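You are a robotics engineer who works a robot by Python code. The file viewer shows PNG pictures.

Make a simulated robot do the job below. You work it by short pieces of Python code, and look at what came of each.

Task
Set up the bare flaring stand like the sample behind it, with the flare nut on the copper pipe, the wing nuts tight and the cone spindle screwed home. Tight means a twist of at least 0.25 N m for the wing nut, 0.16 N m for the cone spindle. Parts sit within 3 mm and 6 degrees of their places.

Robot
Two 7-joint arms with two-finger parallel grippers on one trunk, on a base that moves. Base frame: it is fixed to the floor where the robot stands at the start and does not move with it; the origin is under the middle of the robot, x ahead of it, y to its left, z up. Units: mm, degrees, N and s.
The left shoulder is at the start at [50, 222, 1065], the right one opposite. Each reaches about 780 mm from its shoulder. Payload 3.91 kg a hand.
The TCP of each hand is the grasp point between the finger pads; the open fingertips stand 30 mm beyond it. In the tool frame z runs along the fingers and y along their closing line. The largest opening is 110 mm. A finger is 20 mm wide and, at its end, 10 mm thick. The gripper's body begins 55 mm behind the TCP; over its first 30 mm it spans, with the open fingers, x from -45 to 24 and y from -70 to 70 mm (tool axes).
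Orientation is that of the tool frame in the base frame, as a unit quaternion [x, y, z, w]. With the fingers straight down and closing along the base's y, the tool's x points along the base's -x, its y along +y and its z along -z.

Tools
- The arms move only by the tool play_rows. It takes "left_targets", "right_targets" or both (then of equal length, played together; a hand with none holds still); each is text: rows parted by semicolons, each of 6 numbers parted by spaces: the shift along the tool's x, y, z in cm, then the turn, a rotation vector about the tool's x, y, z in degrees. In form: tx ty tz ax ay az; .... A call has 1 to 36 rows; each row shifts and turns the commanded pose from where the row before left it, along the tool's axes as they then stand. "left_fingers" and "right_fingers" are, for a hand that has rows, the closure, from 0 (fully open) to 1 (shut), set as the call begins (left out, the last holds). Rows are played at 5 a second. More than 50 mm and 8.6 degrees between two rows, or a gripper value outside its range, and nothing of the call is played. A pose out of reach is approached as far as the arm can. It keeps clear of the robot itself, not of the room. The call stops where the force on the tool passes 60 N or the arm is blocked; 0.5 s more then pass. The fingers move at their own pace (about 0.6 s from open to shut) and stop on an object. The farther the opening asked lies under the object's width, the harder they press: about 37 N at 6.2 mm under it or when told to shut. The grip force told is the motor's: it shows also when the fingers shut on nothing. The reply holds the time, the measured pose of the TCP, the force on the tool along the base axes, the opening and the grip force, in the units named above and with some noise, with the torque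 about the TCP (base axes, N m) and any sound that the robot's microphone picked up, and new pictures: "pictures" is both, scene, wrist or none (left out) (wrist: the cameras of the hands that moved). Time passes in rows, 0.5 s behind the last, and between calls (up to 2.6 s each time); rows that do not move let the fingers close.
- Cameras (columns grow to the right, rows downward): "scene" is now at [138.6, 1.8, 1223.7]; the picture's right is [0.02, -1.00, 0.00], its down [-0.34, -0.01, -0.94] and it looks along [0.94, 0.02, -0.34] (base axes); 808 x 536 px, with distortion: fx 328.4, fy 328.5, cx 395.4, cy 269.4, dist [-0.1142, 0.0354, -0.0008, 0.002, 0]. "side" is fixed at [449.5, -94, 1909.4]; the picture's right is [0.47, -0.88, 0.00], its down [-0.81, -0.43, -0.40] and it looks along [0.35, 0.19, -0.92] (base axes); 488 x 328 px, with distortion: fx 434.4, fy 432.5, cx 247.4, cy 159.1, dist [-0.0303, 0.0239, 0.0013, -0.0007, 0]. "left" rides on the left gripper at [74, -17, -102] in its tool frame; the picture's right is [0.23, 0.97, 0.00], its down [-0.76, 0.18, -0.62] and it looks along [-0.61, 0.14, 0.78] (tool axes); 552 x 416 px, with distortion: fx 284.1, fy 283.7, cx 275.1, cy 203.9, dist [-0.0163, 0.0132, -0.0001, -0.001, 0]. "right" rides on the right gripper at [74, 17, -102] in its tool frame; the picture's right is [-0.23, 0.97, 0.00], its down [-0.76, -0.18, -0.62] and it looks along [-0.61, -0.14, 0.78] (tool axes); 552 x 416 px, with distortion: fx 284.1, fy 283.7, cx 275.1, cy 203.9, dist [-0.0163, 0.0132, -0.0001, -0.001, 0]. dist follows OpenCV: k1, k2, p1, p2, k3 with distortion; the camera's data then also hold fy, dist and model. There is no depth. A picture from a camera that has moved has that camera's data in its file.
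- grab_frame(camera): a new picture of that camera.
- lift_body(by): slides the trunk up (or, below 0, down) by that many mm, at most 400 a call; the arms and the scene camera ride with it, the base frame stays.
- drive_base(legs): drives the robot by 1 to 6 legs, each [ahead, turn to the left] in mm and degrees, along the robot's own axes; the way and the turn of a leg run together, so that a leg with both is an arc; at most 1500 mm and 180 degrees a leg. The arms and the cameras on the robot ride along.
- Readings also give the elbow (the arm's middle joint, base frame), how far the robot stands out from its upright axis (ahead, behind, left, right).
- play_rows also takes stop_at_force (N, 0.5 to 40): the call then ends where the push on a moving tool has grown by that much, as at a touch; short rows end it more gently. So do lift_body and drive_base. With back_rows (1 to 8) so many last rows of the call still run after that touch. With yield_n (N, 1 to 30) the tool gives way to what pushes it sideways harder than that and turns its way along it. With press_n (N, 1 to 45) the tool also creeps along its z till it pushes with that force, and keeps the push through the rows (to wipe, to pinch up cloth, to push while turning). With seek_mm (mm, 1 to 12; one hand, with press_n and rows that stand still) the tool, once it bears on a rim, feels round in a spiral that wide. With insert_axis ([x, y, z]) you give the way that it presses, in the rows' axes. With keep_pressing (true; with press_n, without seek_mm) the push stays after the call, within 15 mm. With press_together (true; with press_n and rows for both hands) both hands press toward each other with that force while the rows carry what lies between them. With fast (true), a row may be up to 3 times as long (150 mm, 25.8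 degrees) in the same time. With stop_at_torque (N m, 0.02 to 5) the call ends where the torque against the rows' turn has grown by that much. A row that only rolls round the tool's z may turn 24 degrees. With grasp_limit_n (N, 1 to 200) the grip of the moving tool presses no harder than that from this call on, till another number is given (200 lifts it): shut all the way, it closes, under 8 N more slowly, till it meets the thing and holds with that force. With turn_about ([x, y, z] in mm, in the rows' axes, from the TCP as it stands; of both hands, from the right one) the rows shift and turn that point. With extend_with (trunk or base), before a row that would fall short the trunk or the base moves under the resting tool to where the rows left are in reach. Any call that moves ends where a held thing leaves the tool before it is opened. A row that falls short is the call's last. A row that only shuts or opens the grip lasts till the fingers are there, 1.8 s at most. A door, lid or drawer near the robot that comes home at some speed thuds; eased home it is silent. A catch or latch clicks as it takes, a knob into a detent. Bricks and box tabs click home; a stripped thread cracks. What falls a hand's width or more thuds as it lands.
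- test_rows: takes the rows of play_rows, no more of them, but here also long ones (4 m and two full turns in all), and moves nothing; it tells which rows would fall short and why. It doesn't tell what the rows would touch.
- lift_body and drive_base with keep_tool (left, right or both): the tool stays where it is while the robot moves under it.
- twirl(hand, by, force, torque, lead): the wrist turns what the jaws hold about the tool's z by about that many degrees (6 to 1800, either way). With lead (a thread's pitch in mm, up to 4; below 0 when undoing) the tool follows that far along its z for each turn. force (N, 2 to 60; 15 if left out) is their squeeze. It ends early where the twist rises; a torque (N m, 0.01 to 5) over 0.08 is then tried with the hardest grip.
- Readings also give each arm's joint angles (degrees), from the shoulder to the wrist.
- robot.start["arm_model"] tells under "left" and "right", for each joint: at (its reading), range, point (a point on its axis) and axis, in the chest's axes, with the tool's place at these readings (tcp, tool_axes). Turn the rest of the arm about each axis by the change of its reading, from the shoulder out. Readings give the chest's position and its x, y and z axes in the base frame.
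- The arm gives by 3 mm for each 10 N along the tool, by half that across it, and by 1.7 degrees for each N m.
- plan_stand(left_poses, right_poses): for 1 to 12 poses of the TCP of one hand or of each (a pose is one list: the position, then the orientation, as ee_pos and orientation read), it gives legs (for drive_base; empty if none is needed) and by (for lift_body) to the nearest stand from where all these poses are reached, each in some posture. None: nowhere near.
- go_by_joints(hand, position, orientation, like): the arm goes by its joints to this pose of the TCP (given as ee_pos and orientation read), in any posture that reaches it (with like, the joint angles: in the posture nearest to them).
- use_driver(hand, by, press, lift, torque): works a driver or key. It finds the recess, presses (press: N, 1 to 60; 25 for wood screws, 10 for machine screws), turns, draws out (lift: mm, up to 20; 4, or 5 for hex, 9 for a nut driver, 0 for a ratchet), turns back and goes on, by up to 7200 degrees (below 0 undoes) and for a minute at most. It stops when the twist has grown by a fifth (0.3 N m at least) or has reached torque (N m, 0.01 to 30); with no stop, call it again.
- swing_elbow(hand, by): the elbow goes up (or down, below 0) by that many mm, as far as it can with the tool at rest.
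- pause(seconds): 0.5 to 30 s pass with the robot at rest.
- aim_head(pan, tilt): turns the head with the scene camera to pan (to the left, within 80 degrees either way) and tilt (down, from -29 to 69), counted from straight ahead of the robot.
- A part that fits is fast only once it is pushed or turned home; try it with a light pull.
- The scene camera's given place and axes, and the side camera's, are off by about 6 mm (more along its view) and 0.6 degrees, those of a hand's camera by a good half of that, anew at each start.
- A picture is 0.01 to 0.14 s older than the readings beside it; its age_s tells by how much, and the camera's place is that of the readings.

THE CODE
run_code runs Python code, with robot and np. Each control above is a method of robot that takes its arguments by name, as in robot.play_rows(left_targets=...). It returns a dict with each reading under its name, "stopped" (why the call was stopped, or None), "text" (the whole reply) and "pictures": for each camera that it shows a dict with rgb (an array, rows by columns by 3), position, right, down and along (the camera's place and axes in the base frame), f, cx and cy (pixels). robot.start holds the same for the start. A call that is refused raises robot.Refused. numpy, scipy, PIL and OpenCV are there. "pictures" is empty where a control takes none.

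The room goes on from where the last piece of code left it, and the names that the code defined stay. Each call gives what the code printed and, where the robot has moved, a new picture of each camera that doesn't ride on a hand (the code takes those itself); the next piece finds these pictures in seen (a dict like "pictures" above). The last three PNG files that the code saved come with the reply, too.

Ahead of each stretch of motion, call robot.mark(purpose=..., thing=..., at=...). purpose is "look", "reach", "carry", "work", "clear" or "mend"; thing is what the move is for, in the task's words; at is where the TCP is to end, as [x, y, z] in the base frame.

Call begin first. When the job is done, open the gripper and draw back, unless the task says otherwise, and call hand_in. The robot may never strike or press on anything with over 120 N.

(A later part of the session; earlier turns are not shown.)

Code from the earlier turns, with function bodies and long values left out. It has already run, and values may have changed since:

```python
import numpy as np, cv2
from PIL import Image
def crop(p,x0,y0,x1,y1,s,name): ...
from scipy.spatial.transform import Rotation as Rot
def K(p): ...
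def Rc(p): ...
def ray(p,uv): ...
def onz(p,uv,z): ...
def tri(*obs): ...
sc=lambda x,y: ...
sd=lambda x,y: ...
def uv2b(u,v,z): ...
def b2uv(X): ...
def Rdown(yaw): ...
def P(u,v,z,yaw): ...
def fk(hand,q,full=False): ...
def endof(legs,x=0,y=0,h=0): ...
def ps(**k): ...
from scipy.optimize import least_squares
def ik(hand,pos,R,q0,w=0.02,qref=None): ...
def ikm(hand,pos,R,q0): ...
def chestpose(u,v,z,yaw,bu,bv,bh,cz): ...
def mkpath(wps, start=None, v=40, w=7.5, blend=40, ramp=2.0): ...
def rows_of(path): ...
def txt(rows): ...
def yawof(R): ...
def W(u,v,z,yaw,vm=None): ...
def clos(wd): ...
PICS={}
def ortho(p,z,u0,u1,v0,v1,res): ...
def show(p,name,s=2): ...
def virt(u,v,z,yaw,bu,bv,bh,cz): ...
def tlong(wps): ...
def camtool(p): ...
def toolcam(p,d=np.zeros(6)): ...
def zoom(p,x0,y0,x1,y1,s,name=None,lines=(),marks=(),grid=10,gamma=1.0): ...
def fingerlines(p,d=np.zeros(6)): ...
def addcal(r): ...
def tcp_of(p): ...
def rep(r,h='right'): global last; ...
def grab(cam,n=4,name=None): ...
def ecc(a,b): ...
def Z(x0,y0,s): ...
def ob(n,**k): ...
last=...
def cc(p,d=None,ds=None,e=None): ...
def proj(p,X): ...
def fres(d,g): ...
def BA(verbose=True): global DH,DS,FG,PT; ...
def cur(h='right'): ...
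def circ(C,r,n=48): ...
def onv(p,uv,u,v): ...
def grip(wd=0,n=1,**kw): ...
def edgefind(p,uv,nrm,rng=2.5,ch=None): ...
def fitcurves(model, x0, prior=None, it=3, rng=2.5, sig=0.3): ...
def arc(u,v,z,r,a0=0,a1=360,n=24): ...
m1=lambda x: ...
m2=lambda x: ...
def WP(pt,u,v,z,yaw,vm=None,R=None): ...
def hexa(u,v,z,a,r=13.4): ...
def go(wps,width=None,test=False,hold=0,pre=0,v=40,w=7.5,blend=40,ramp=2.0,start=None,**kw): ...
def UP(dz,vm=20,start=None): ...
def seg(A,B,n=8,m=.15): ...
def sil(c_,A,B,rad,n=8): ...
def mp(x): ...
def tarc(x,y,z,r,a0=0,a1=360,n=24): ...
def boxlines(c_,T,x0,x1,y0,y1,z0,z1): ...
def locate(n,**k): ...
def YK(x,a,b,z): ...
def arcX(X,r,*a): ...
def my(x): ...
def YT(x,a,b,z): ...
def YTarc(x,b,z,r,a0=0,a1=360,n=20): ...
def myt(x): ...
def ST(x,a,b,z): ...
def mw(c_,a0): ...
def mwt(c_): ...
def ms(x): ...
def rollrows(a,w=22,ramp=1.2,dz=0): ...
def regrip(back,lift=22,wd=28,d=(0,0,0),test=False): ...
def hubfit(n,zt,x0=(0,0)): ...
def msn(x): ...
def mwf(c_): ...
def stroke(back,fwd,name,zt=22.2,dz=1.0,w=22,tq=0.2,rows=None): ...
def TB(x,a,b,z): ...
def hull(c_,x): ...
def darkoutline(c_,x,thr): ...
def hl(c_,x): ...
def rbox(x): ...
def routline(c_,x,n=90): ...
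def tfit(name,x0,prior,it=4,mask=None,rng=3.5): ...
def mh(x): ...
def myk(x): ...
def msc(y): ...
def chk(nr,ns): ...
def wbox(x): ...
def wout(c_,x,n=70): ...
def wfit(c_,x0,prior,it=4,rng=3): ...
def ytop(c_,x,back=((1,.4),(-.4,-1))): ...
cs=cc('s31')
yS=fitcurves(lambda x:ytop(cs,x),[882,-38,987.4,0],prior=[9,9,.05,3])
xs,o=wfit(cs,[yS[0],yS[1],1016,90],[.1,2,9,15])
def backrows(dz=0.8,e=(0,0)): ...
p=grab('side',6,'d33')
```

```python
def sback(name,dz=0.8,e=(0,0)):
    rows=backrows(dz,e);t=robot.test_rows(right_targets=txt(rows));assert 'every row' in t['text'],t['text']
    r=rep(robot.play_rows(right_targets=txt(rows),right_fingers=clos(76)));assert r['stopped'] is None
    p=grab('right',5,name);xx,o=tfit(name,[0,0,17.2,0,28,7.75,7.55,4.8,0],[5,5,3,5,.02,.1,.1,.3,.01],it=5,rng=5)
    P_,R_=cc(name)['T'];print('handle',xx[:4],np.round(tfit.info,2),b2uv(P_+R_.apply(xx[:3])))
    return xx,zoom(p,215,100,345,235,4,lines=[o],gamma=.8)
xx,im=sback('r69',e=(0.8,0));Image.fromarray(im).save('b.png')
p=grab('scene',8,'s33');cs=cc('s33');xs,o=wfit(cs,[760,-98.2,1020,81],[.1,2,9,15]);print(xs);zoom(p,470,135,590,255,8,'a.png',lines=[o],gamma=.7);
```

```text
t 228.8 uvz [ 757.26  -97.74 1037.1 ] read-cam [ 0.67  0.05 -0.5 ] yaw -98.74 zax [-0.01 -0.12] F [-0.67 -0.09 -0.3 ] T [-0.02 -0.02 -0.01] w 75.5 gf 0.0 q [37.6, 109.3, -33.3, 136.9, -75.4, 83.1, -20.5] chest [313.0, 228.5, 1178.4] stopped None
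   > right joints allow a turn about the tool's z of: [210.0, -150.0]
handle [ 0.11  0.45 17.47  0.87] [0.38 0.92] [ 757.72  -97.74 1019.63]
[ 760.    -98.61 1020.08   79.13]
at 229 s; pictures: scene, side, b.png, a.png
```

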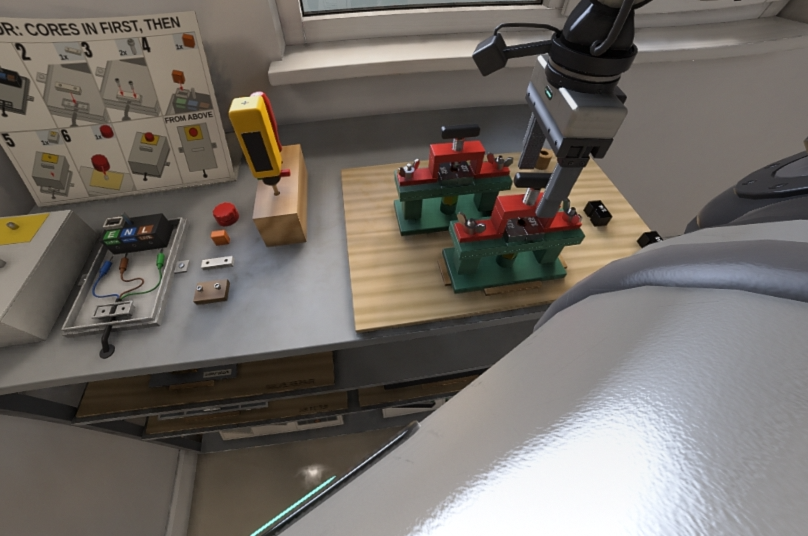

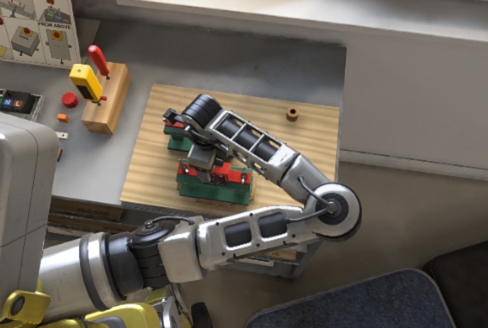

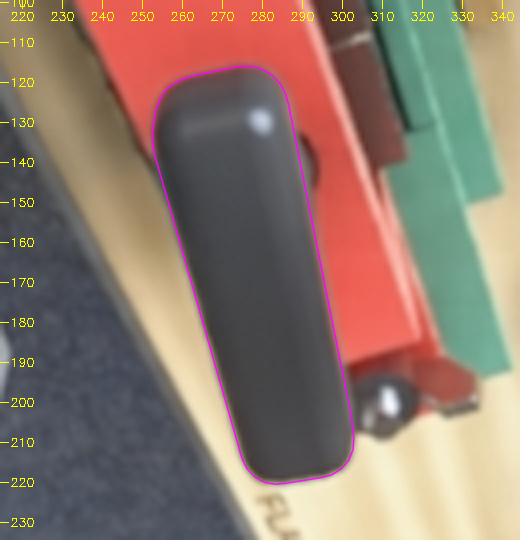

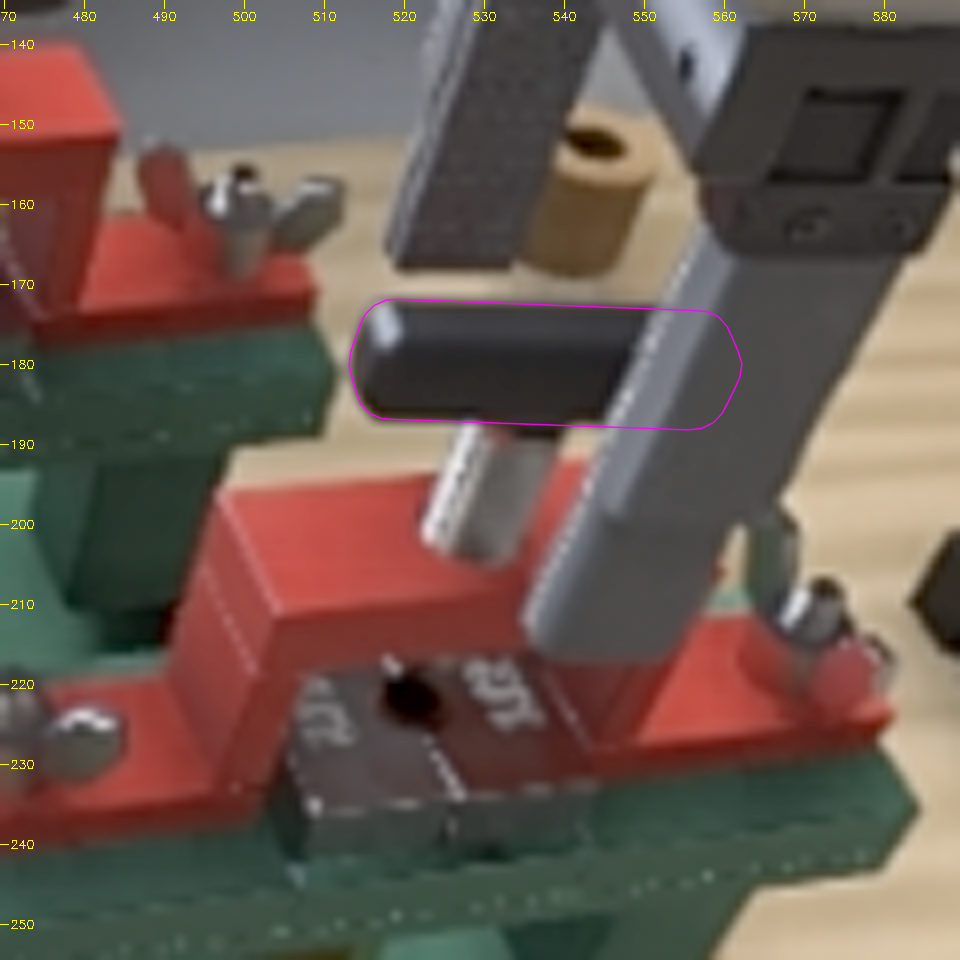

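```python
def sfwd(xx,rows,tq=0.16):
    assert np.abs(xx[:2]).max()<2.5 and abs(xx[3])<6
    r=rep(robot.play_rows(right_targets=txt([[xx[0]/10*.8,xx[1]/10*.9,0,0,0,xx[3]*.7]]),right_fingers=1))
    assert 13<r['right_grip_width']<17
    return rep(robot.play_rows(right_targets=txt(rows),press_n=3,stop_at_torque=tq))
def sheight(ns,z0):
    p=grab('scene',8,ns);cs=cc(ns);yw=yawof(cur()[1])%180;xs,o=wfit(cs,[760,-98.4,z0,yw],[.1,.5,9,5]);print('scene handle',xs)
    return zoom(p,480,130,610,260,4,lines=[o],gamma=.7)
r=sfwd(xx,rollrows(135,22));assert r['stopped'] is None;TOT=324+135
xx,im1=sback('r70',0.6);j1=sheight('s34',1019.3)
r=sfwd(xx,rollrows(180,22));assert r['stopped'] is None;TOT+=180
xx,im2=sback('r71',0.6);j2=sheight('s35',1018.3)
Image.fromarray(np.vstack([np.hstack([im1,j1]),np.hstack([im2,j2])])).save('a.png');print(TOT)
```

```text
t 229.6 uvz [ 759.16  -97.67 1036.57] read-cam [-0.85  0.16 -0.07] yaw -99.76 zax [ 0.09 -0.14] F [-0.1  -0.28  1.4 ] T [ 0.07 -0.04  0.02] w 15.4 gf 37.1 q [37.4, 109.2, -33.3, 136.9, -75.5, 82.9, -19.5] chest [313.0, 228.6, 1178.4] stopped None
   > right joints allow a turn about the tool's z of: [210.0, -150.0]
t 231.6 uvz [ 758.82  -98.27 1035.96] read-cam [ 0.1  -0.51 -0.16] yaw -234.64 zax [-0.13  0.02] F [ 0.5  -0.39  3.1 ] T [-0.07 -0.01  0.03] w 15.4 gf 37.4 q [25.3, 117.7, -26.6, 136.7, -71.3, 73.1, 112.1] chest [312.8, 228.5, 1178.4] stopped None
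   > right joints allow a turn about the tool's z of: [70.0, -290.0]
t 234.6 uvz [ 760.14  -98.08 1035.08] read-cam [-0.29 -0.81 -0.18] yaw -54.55 zax [-0.28 -0.14] F [-0.41  0.04  0.4 ] T [ 0.02 -0.01  0.  ] w 75.6 gf 0.1 q [39.2, 108.0, -34.8, 136.7, -76.1, 84.1, -64.4] chest [313.0, 228.5, 1178.4] stopped None
   > right joints allow a turn about the tool's z of: [260.0, -110.0]
handle [-0.4  -0.37 16.51  0.11] [0.28 0.99] [ 759.98  -98.66 1018.57]
scene handle [ 760.    -98.34 1019.55  125.35]
t 235.4 uvz [ 759.85  -98.1  1035.02] read-cam [-0.32 -0.79 -0.22] yaw -54.46 zax [-0.25 -0.09] F [-0.7 -0.5 -0.2] T [ 0.06  0.05 -0.02] w 15.3 gf 37.1 q [39.2, 108.0, -34.8, 136.7, -76.1, 84.1, -64.5] chest [312.9, 228.5, 1178.4] stopped None
   > right joints allow a turn about the tool's z of: [250.0, -110.0]
t 237.9 uvz [ 759.42  -98.2  1034.47] read-cam [-0.52  0.28 -0.37] yaw -234.80 zax [-0.01  0.02] F [ 0.9  -1.06  0.2 ] T [-0.03  0.01  0.02] w 15.1 gf 36.9 q [23.7, 119.0, -26.2, 136.9, -71.0, 71.4, 112.0] chest [313.0, 228.5, 1178.3] stopped None
   > right joints allow a turn about the tool's z of: [70.0, -290.0]
t 240.9 uvz [ 758.3   -97.48 1034.48] read-cam [ 0.33 -0.03 -0.68] yaw -54.86 zax [0.09 0.05] F [-0.57 -0.12  0.8 ] T [ 0.03 -0.05  0.  ] w 75.5 gf 0.1 q [38.7, 108.8, -34.9, 137.1, -76.3, 82.8, -64.2] chest [313.0, 228.5, 1178.4] stopped None
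   > right joints allow a turn about the tool's z of: [250.0, -110.0]
handle [-0.4  -0.02 15.62  0.38] [0.21 0.98] [ 758.54  -97.8  1018.86]
scene handle [ 760.    -98.32 1018.55  125.42]
Traceback (most recent call last):
  File "code97", line 13, in <module>
    Image.fromarray(np.vstack([np.hstack([im1,j1]),np.hstack([im2,j2])])).save('a.png');print(TOT)
                               ~~~~~~~~~^^^^^^^^^^
ValueError: all the input array dimensions except for the concatenation axis must match exactly, but along dimension 0, the array at index 0 has size 540 and the array at index 1 has size 520
at 241 s; pictures: scene, side
```

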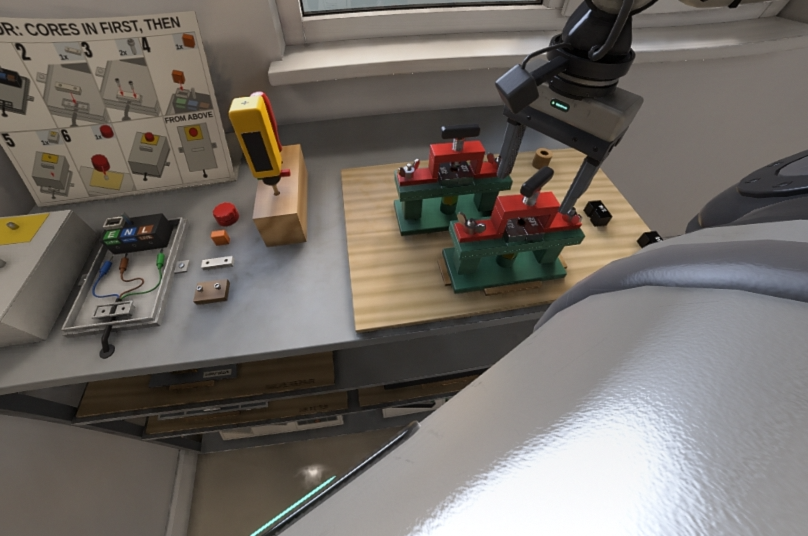

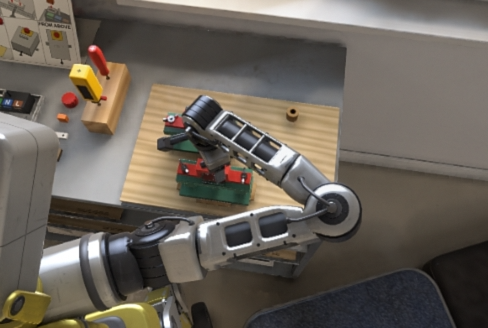

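```python
ims=[]
for k,(nr,ns) in enumerate((('r72','s36'),('r73','s37'))):
    r=sfwd(xx,rollrows(180,22));assert r['stopped'] is None;TOT+=180
    xx,im=sback(nr,0.8);j=sheight(ns,1017.5-k);ims.append(np.hstack([im[:520],j]))
Image.fromarray(np.vstack(ims)).save('a.png');print(TOT)
```

```text
t 241.7 uvz [ 758.42  -98.41 1033.84] read-cam [ 0.45  0.39 -0.24] yaw -55.19 zax [0.17 0.06] F [1.38 1.22 0.7 ] T [ 0.03 -0.09  0.01] w 15.3 gf 36.7 q [38.7, 109.1, -35.1, 137.0, -76.2, 82.5, -64.2] chest [313.1, 228.8, 1178.4] stopped None
   > right joints allow a turn about the tool's z of: [250.0, -110.0]
t 244.2 uvz [ 759.1   -98.14 1033.19] read-cam [ 0.17 -0.86  0.11] yaw -235.22 zax [0.   0.02] F [0.68 1.03 2.8 ] T [-0.03 -0.03  0.03] w 15.3 gf 37.3 q [22.7, 119.6, -26.0, 136.9, -70.9, 70.4, 112.3] chest [312.9, 228.5, 1178.4] stopped None
   > right joints allow a turn about the tool's z of: [70.0, -290.0]
t 247.0 uvz [ 758.79  -97.82 1032.46] read-cam [ 0.32 -1.34  0.34] yaw -55.03 zax [-0.03 -0.11] F [-0.2   1.24  0.4 ] T [-0.01  0.01  0.  ] w 76.3 gf 0.0 q [37.8, 108.9, -34.6, 137.1, -76.4, 82.5, -64.1] chest [313.0, 228.5, 1178.4] stopped None
   > right joints allow a turn about the tool's z of: [250.0, -110.0]
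handle [-0.23  0.26 14.9   0.54] [0.25 0.99] [ 759.13  -97.89 1017.57]
scene handle [ 760.01  -98.36 1017.43  124.22]
t 247.5 uvz [ 758.8   -97.61 1033.26] read-cam [ 0.41 -1.27  0.14] yaw -55.25 zax [-0.1  -0.03] F [ 0.05 -0.76  0.5 ] T [ 0.01 -0.03 -0.02] w 15.3 gf 37.0 q [37.8, 108.9, -34.4, 137.0, -76.3, 82.6, -63.8] chest [313.2, 228.6, 1178.4] stopped None
   > right joints allow a turn about the tool's z of: [250.0, -110.0]
t 250.0 uvz [ 759.24  -98.07 1031.66] read-cam [ 0.35 -0.95  0.14] yaw -235.68 zax [-0.03 -0.08] F [-0.17 -1.1   2.3 ] T [-0.02  0.04  0.  ] w 14.9 gf 36.5 q [22.0, 120.3, -26.0, 136.9, -70.7, 69.4, 112.4] chest [312.8, 228.6, 1178.4] stopped None
   > right joints allow a turn about the tool's z of: [70.0, -290.0]
t 252.8 uvz [ 760.    -98.34 1031.5 ] read-cam [ 0.03 -0.3  -0.  ] yaw -55.10 zax [0.07 0.03] F [ 0.31 -0.64  0.3 ] T [-0.   -0.04 -0.03] w 75.5 gf 0.0 q [37.3, 109.4, -34.7, 137.1, -76.5, 81.6, -64.3] chest [313.0, 228.5, 1178.4] stopped None
   > right joints allow a turn about the tool's z of: [250.0, -110.0]
handle [ 0.38  0.1  14.74  0.79] [0.22 0.99] [ 759.89  -97.97 1016.77]
scene handle [ 760.01  -98.38 1016.45  123.68]
999
at 253 s; pictures: scene, side, a.png
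```

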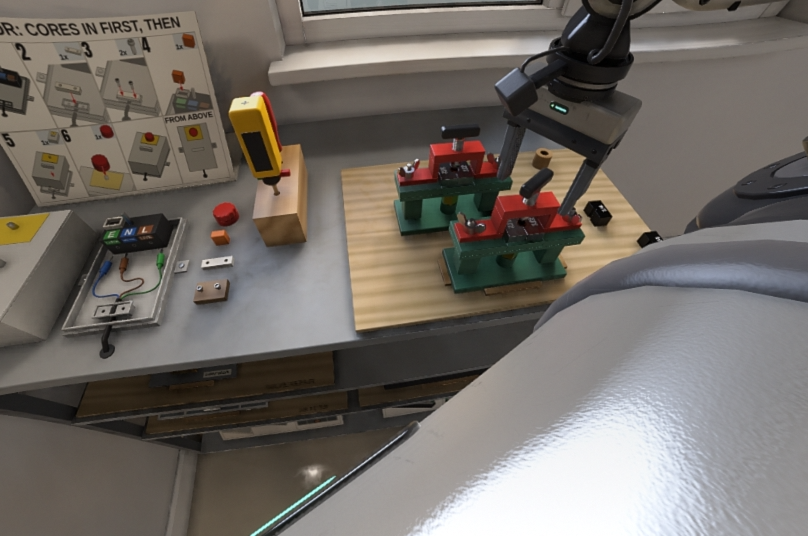

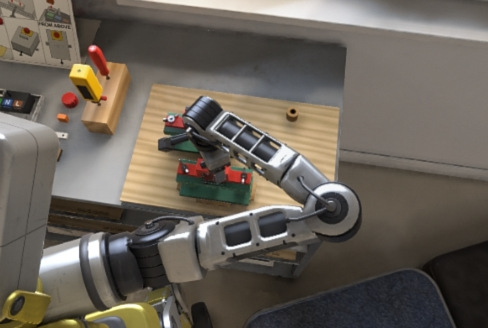

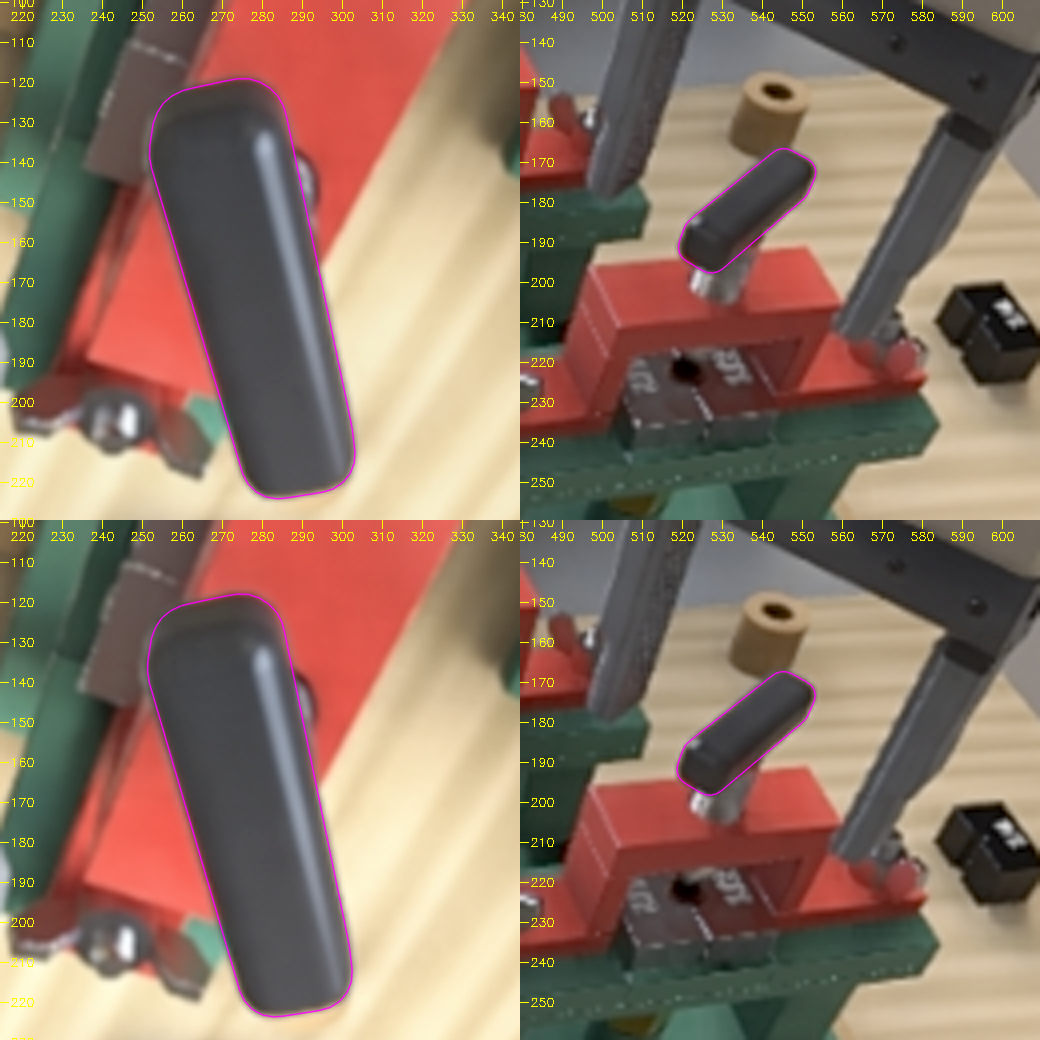

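```python
ims=[]
for k,(nr,ns,w_) in enumerate((('r74','s38',18),('r75','s39',12))):
    r=sfwd(xx,rollrows(180,w_),tq=0.14)
    if r['stopped'] is not None or abs(r['right_ft_torque'][2])>.1: break
    TOT+=180
    xx,im=sback(nr,1.0);j=sheight(ns,1015.5-k);ims.append(np.hstack([im[:520],j]))
if ims: Image.fromarray(np.vstack(ims)).save('a.png')
print(TOT)
```

```text
t 253.5 uvz [ 759.95  -98.04 1030.95] read-cam [ 0.21 -0.53  0.55] yaw -55.87 zax [0.12 0.07] F [ 0.28 -0.41 -0.5 ] T [-0.07 -0.05  0.07] w 15.2 gf 37.2 q [37.2, 109.4, -34.6, 137.1, -76.5, 81.6, -63.6] chest [313.0, 228.5, 1178.4] stopped None
   > right joints allow a turn about the tool's z of: [250.0, -110.0]
t 256.1 uvz [ 758.48  -97.88 1029.89] read-cam [-0.34 -0.42  0.11] yaw -236.01 zax [-0.02  0.02] F [0.13 2.5  2.5 ] T [-0.08  0.07  0.03] w 15.2 gf 37.0 q [21.5, 120.6, -26.1, 137.1, -70.8, 68.7, 112.8] chest [312.8, 228.9, 1178.4] stopped None
   > right joints allow a turn about the tool's z of: [70.0, -290.0]
t 258.6 uvz [ 759.52  -97.37 1030.5 ] read-cam [ 0.12 -0.6   0.9 ] yaw -55.87 zax [-0.22  0.02] F [ 1.08  0.37 -0.1 ] T [-0.03 -0.02  0.  ] w 75.2 gf 0.0 q [36.7, 109.2, -34.2, 136.8, -76.4, 81.8, -63.5] chest [313.0, 228.5, 1178.4] stopped None
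   > right joints allow a turn about the tool's z of: [250.0, -110.0]
handle [ 0.29 -0.22 14.97  0.41] [0.31 0.99] [ 759.11  -97.24 1015.54]
scene handle [ 759.99  -98.36 1015.56  124.38]
t 259.3 uvz [ 759.4   -97.68 1030.67] read-cam [ 0.07 -0.45  0.63] yaw -56.41 zax [-0.27 -0.05] F [-0.74 -1.22  0.3 ] T [ 0.   -0.02  0.01] w 15.0 gf 36.8 q [36.6, 109.2, -34.2, 136.8, -76.4, 81.7, -63.0] chest [312.9, 228.5, 1178.4] stopped None
   > right joints allow a turn about the tool's z of: [250.0, -110.0]
t 262.9 uvz [ 758.92  -98.31 1029.73] read-cam [ 0.75  0.12 -0.13] yaw -236.12 zax [ 0.08 -0.04] F [ 0.28 -0.41  1.  ] T [-0.02 -0.06  0.02] w 15.0 gf 37.3 q [21.1, 120.9, -26.0, 137.2, -70.8, 68.2, 112.9] chest [313.0, 228.5, 1178.3] stopped None
   > right joints allow a turn about the tool's z of: [70.0, -290.0]
t 265.4 uvz [ 758.82  -97.8  1029.92] read-cam [-0.32 -0.41 -0.42] yaw -55.84 zax [0.11 0.05] F [ 0.41  0.28 -0.3 ] T [-0.01  0.    0.04] w 76.5 gf 0.0 q [36.7, 109.6, -34.5, 137.1, -76.5, 81.2, -63.5] chest [313.0, 228.5, 1178.4] stopped None
   > right joints allow a turn about the tool's z of: [250.0, -110.0]
handle [ 0.38  0.3  15.4   0.31] [0.24 0.93] [ 758.88  -97.3  1014.52]
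scene handle [ 760.    -98.4  1014.49  124.07]
1359
at 265 s; pictures: scene, side, a.png
```

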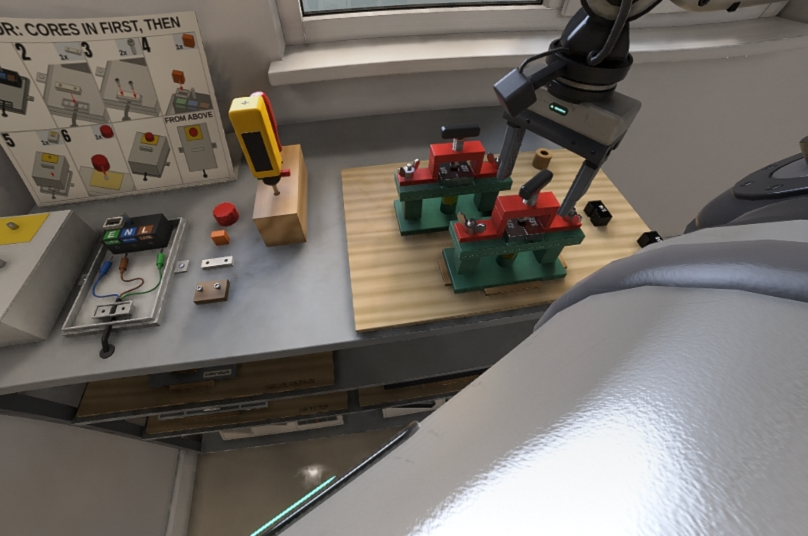

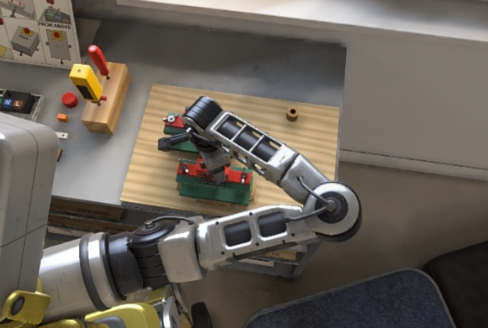

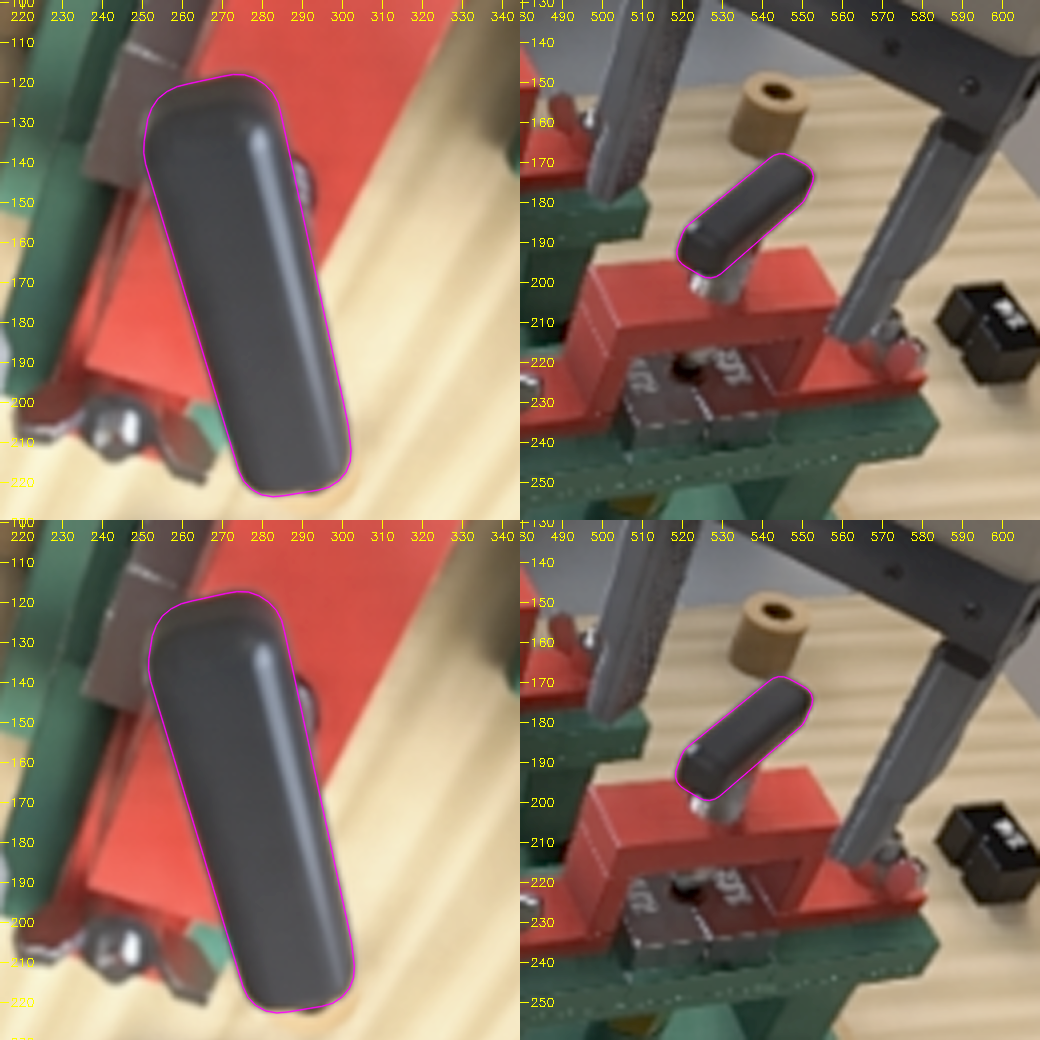

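```python
rows=[[0,0,0,0,0,a] for a in [5,8,8,7,6,6,5,5]+[4]*28]
r=sfwd(xx,rows,tq=0.15)
def statics(n=8):
    T=[]
    for i in range(n):
        g=robot.grab_frame(camera='right')
        if 'right_ft_torque' in g: T.append(g['right_ft_torque'])
    return np.array(T)
print(statics(3))
p=grab('right',5,'r76');j=sheight('s40',1014);Image.fromarray(np.hstack([zoom(p,215,100,345,230,4,gamma=.8),j])).save('a.png')
```

```text
t 266.1 uvz [ 759.13  -97.41 1030.25] read-cam [-0.22 -0.2  -0.05] yaw -56.38 zax [-0.05  0.02] F [ 0.03 -0.22  0.9 ] T [-0.01 -0.03  0.02] w 15.4 gf 36.9 q [36.6, 109.4, -34.2, 137.1, -76.5, 81.3, -62.9] chest [312.9, 228.6, 1178.4] stopped None
   > right joints allow a turn about the tool's z of: [250.0, -110.0]
t 269.2 uvz [ 759.22  -97.33 1029.3 ] read-cam [ 0.14 -0.22  0.6 ] yaw -119.46 zax [ 0.01 -0.01] F [-1.13  0.39 -0.2 ] T [ 0.02 -0.02 -0.17] w 15.4 gf 37.3 q [31.7, 111.9, -31.1, 137.1, -75.4, 78.3, -0.6] chest [313.0, 228.6, 1178.4] stopped stopped in row 12 (right hand): the torque grew by the amount asked; the commanded pose is now the measured one
   > right joints allow a turn about the tool's z of: [190.0, -170.0]
   > stopped in row 12 (right hand): the torque grew by the amount asked; the commanded pose is now the measured one
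[]
scene handle [ 760.02  -98.34 1014.24   60.65]
at 269 s; pictures: scene, side, a.png
```

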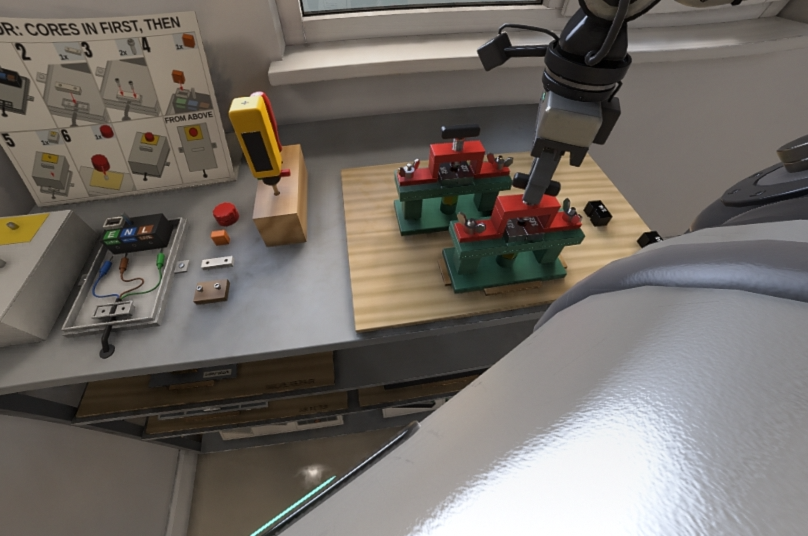

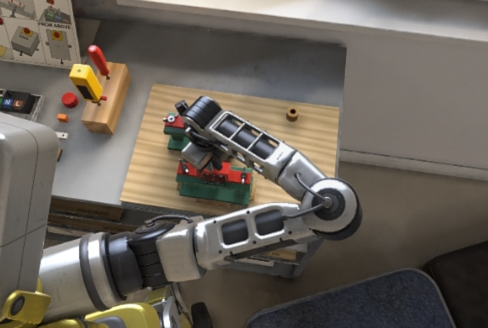

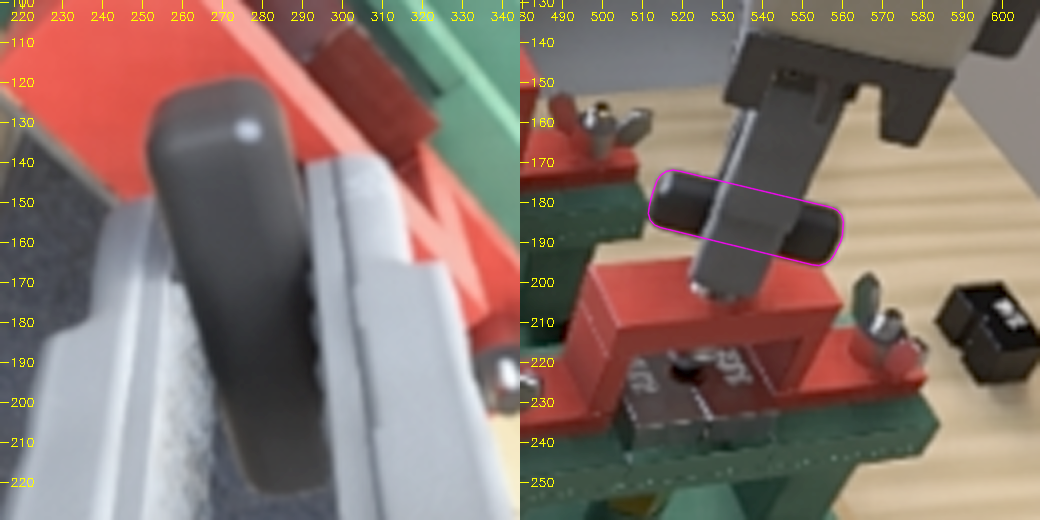

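```python
r=rep(robot.play_rows(right_targets=txt([[0,0,0,0,0,1.0]]*4),stop_at_torque=0.58))
```

```text
t 270.2 uvz [ 759.57  -97.79 1029.57] read-cam [-0.12  0.2   0.23] yaw -122.49 zax [ 0.04 -0.05] F [-0.03 -0.09 -0.5 ] T [0.01 0.03 0.2 ] w 15.4 gf 36.6 q [31.4, 112.0, -30.9, 137.1, -75.3, 78.1, 2.5] chest [313.0, 228.5, 1178.4] stopped None
   > right joints allow a turn about the tool's z of: [190.0, -170.0]
at 270 s; pictures: scene, side
```

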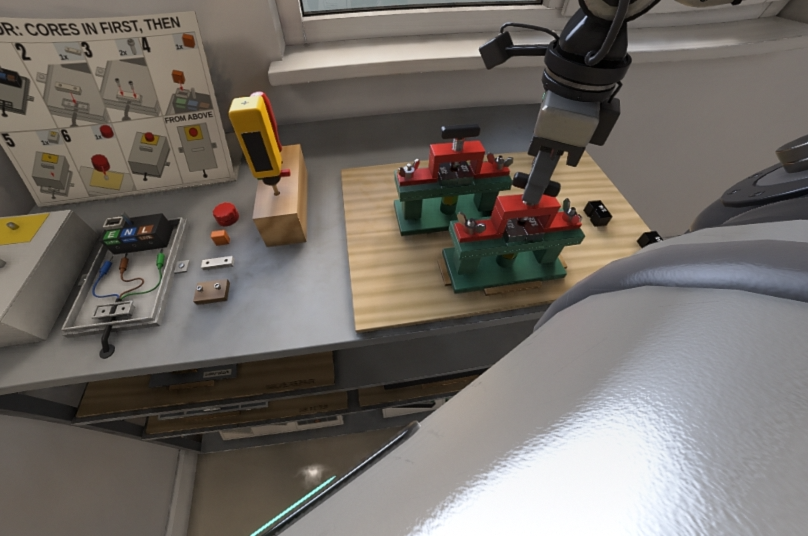

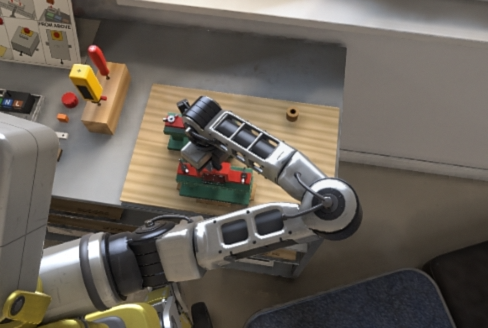

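```python
r=rep(robot.play_rows(right_targets=txt([[0,0,0,0,0,1.1]]*4),stop_at_torque=0.22))
print(tlong([UP(40),W(740,-120,1110,-110),W(700,-230,1160,-100)]))
```

```text
t 271.1 uvz [ 759.61  -97.4  1029.22] read-cam [-0.19 -0.28  0.58] yaw -126.66 zax [-0.02  0.04] F [0.26 0.76 0.2 ] T [ 0.01 -0.03  0.27] w 15.4 gf 37.0 q [31.1, 112.2, -30.7, 137.0, -75.2, 77.9, 6.5] chest [313.0, 228.5, 1178.4] stopped None
   > right joints allow a turn about the tool's z of: [180.0, -180.0]
every row is in reach
at 271 s; pictures: scene, side
```

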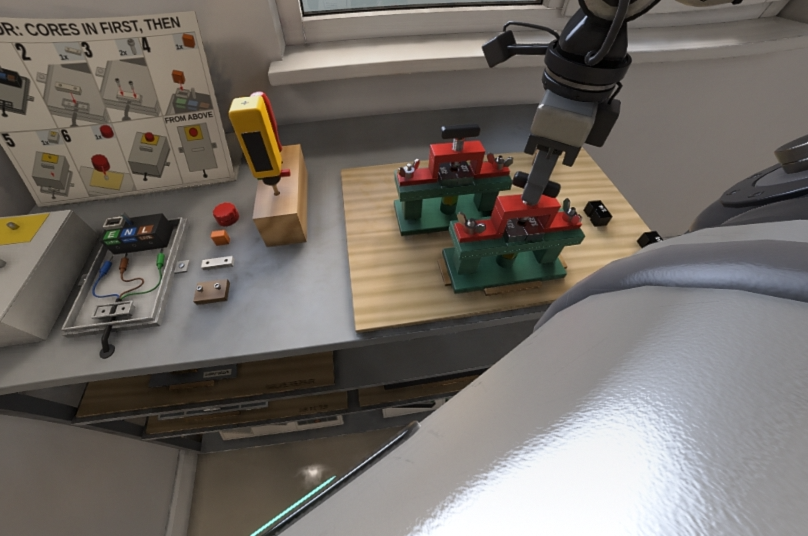

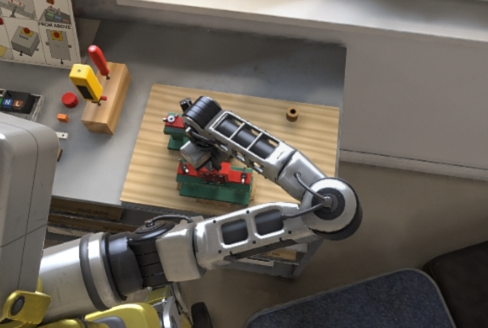

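```python
robot.mark(purpose='clear',thing='cone spindle',at=list(uv2b(735,-230,1135)))
wps=[UP(62,22),W(735,-230,1135,-118)]
t=go(wps,test=True,blend=25);assert 'every row' in t['text']
r=go(wps,width=70,pre=2,blend=25)
p=grab('scene',10,'s41');cs=cc('s41')
yO=fitcurves(lambda x:ytop(cs,x,back=((1,.4),)),[760,-98.3,987.4,0],prior=[9,9,.05,3]);print('own yoke',yO)
xs,o=wfit(cs,[yO[0],yO[1],1014,54],[.1,2,9,15]);print('own handle',xs)
yS=fitcurves(lambda x:ytop(cs,x),[883,-38.5,987.4,0],prior=[9,9,.05,3]);xs2,o2=wfit(cs,[yS[0],yS[1],1014,90],[.1,2,9,15]);print('sample',yS,xs2)
zoom(p,380,110,680,310,5,'a.png',grid=0,gamma=.7)
p=grab('side',10,'d41');zoom(p,110,70,350,250,5,'b.png',grid=0,gamma=.8)
p=grab('right',6,'r77');show(p,'c.png',2)
```

```text
8 every row is in reach
t 274.0 uvz [ 733.62 -228.35 1134.83] read-cam [-0.35 -1.27  0.67] yaw -118.63 zax [0.02 0.42] F [-0.66  0.23  0.5 ] T [ 0.02 -0.01  0.  ] w 69.7 gf 0.0 q [58.4, 134.0, -44.9, 123.5, -60.3, 94.4, -36.1] chest [313.0, 228.5, 1178.4] stopped None
   > right joints allow a turn about the tool's z of: [210.0, -140.0]
own yoke [759.84 -97.38 987.4   -0.4 ]
own handle [ 759.85  -98.12 1014.34   53.46]
sample [883.42 -38.64 987.4   -0.35] [ 883.44  -39.1  1013.73   92.33]
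at 274 s; pictures: scene, side, a.png, b.png, c.png
```

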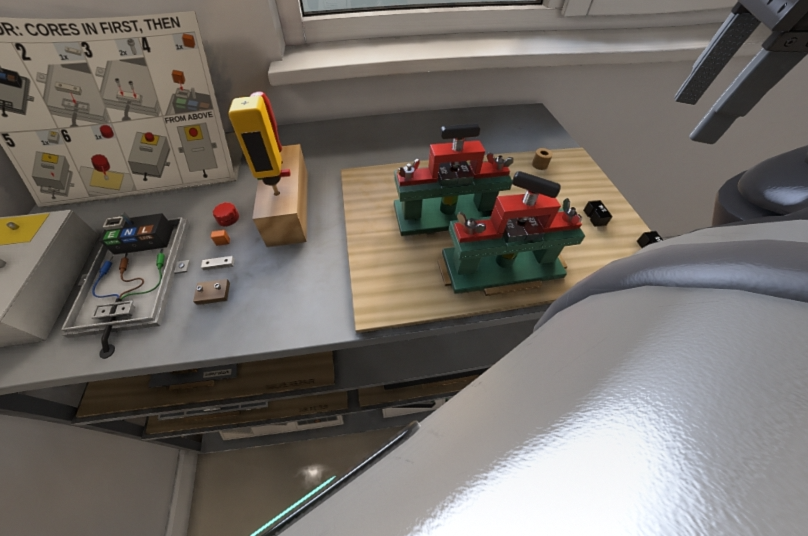

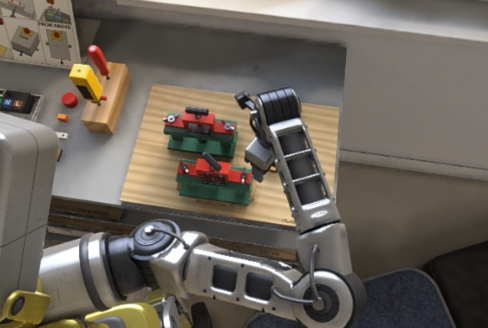

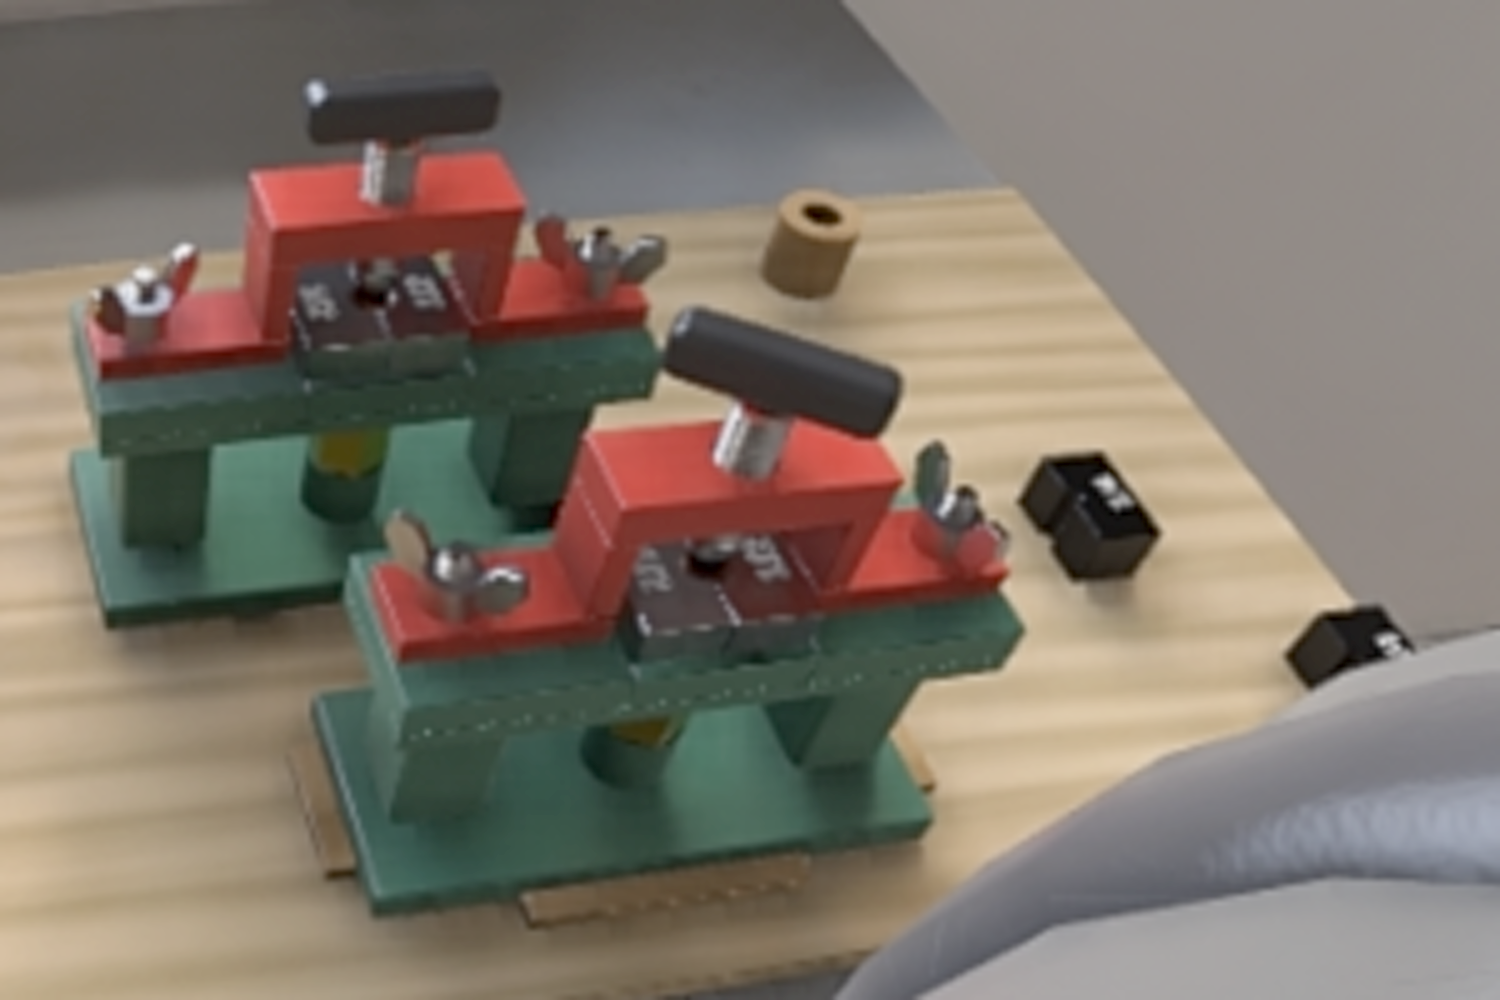

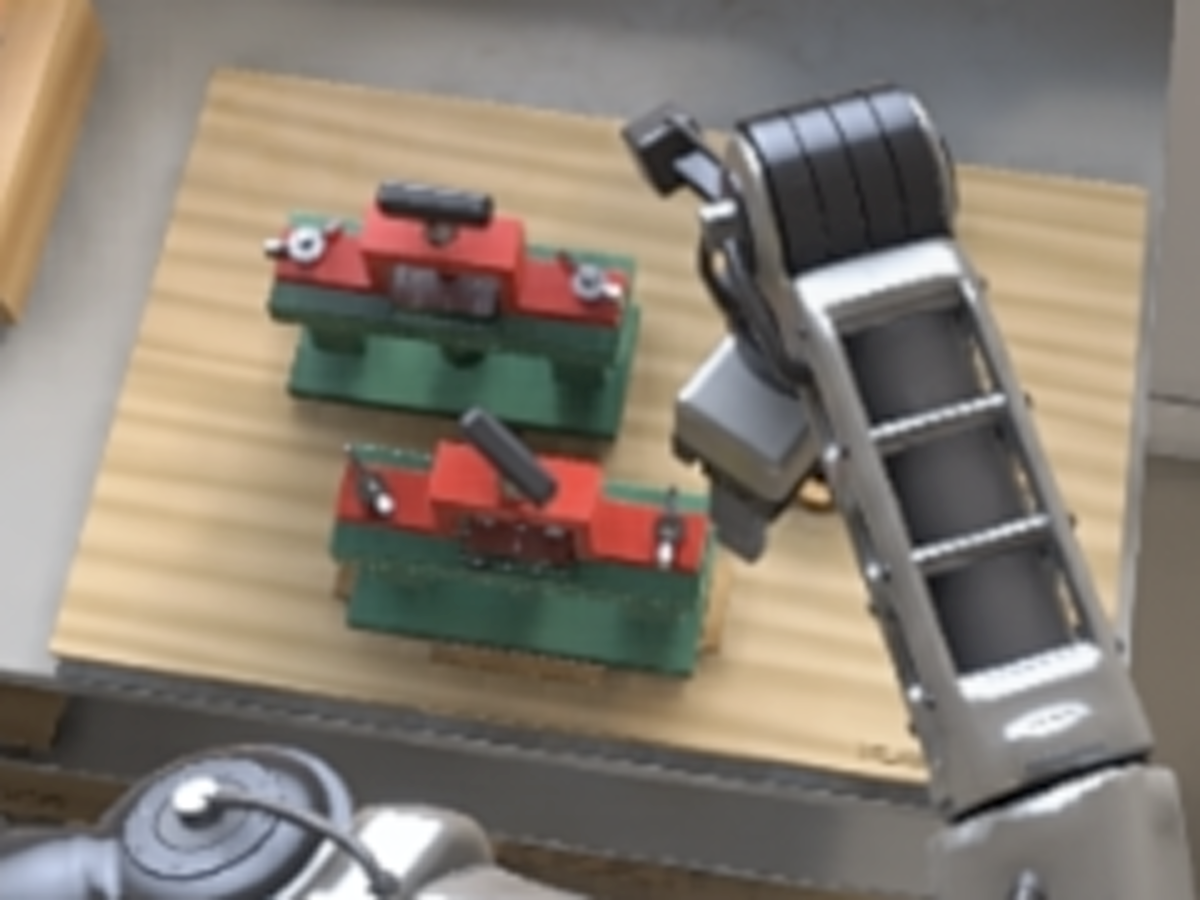

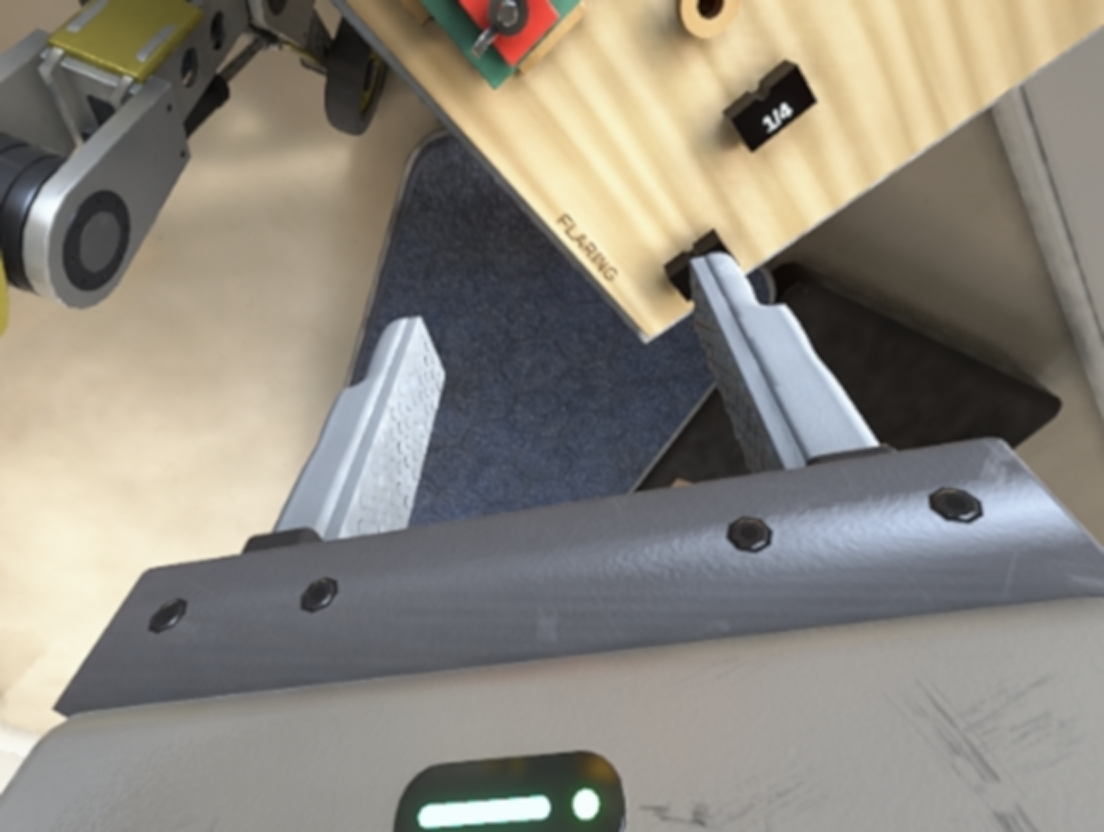

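```python
a=robot.start['pictures']['side']['rgb'];b=PICS['d41']['rgb']
Image.fromarray(cv2.resize(np.vstack([a[:260],b[:260]]),None,fx=2.6,fy=2.6,interpolation=cv2.INTER_CUBIC)).save('a.png')
```

```text
at 274 s; pictures: a.png
```

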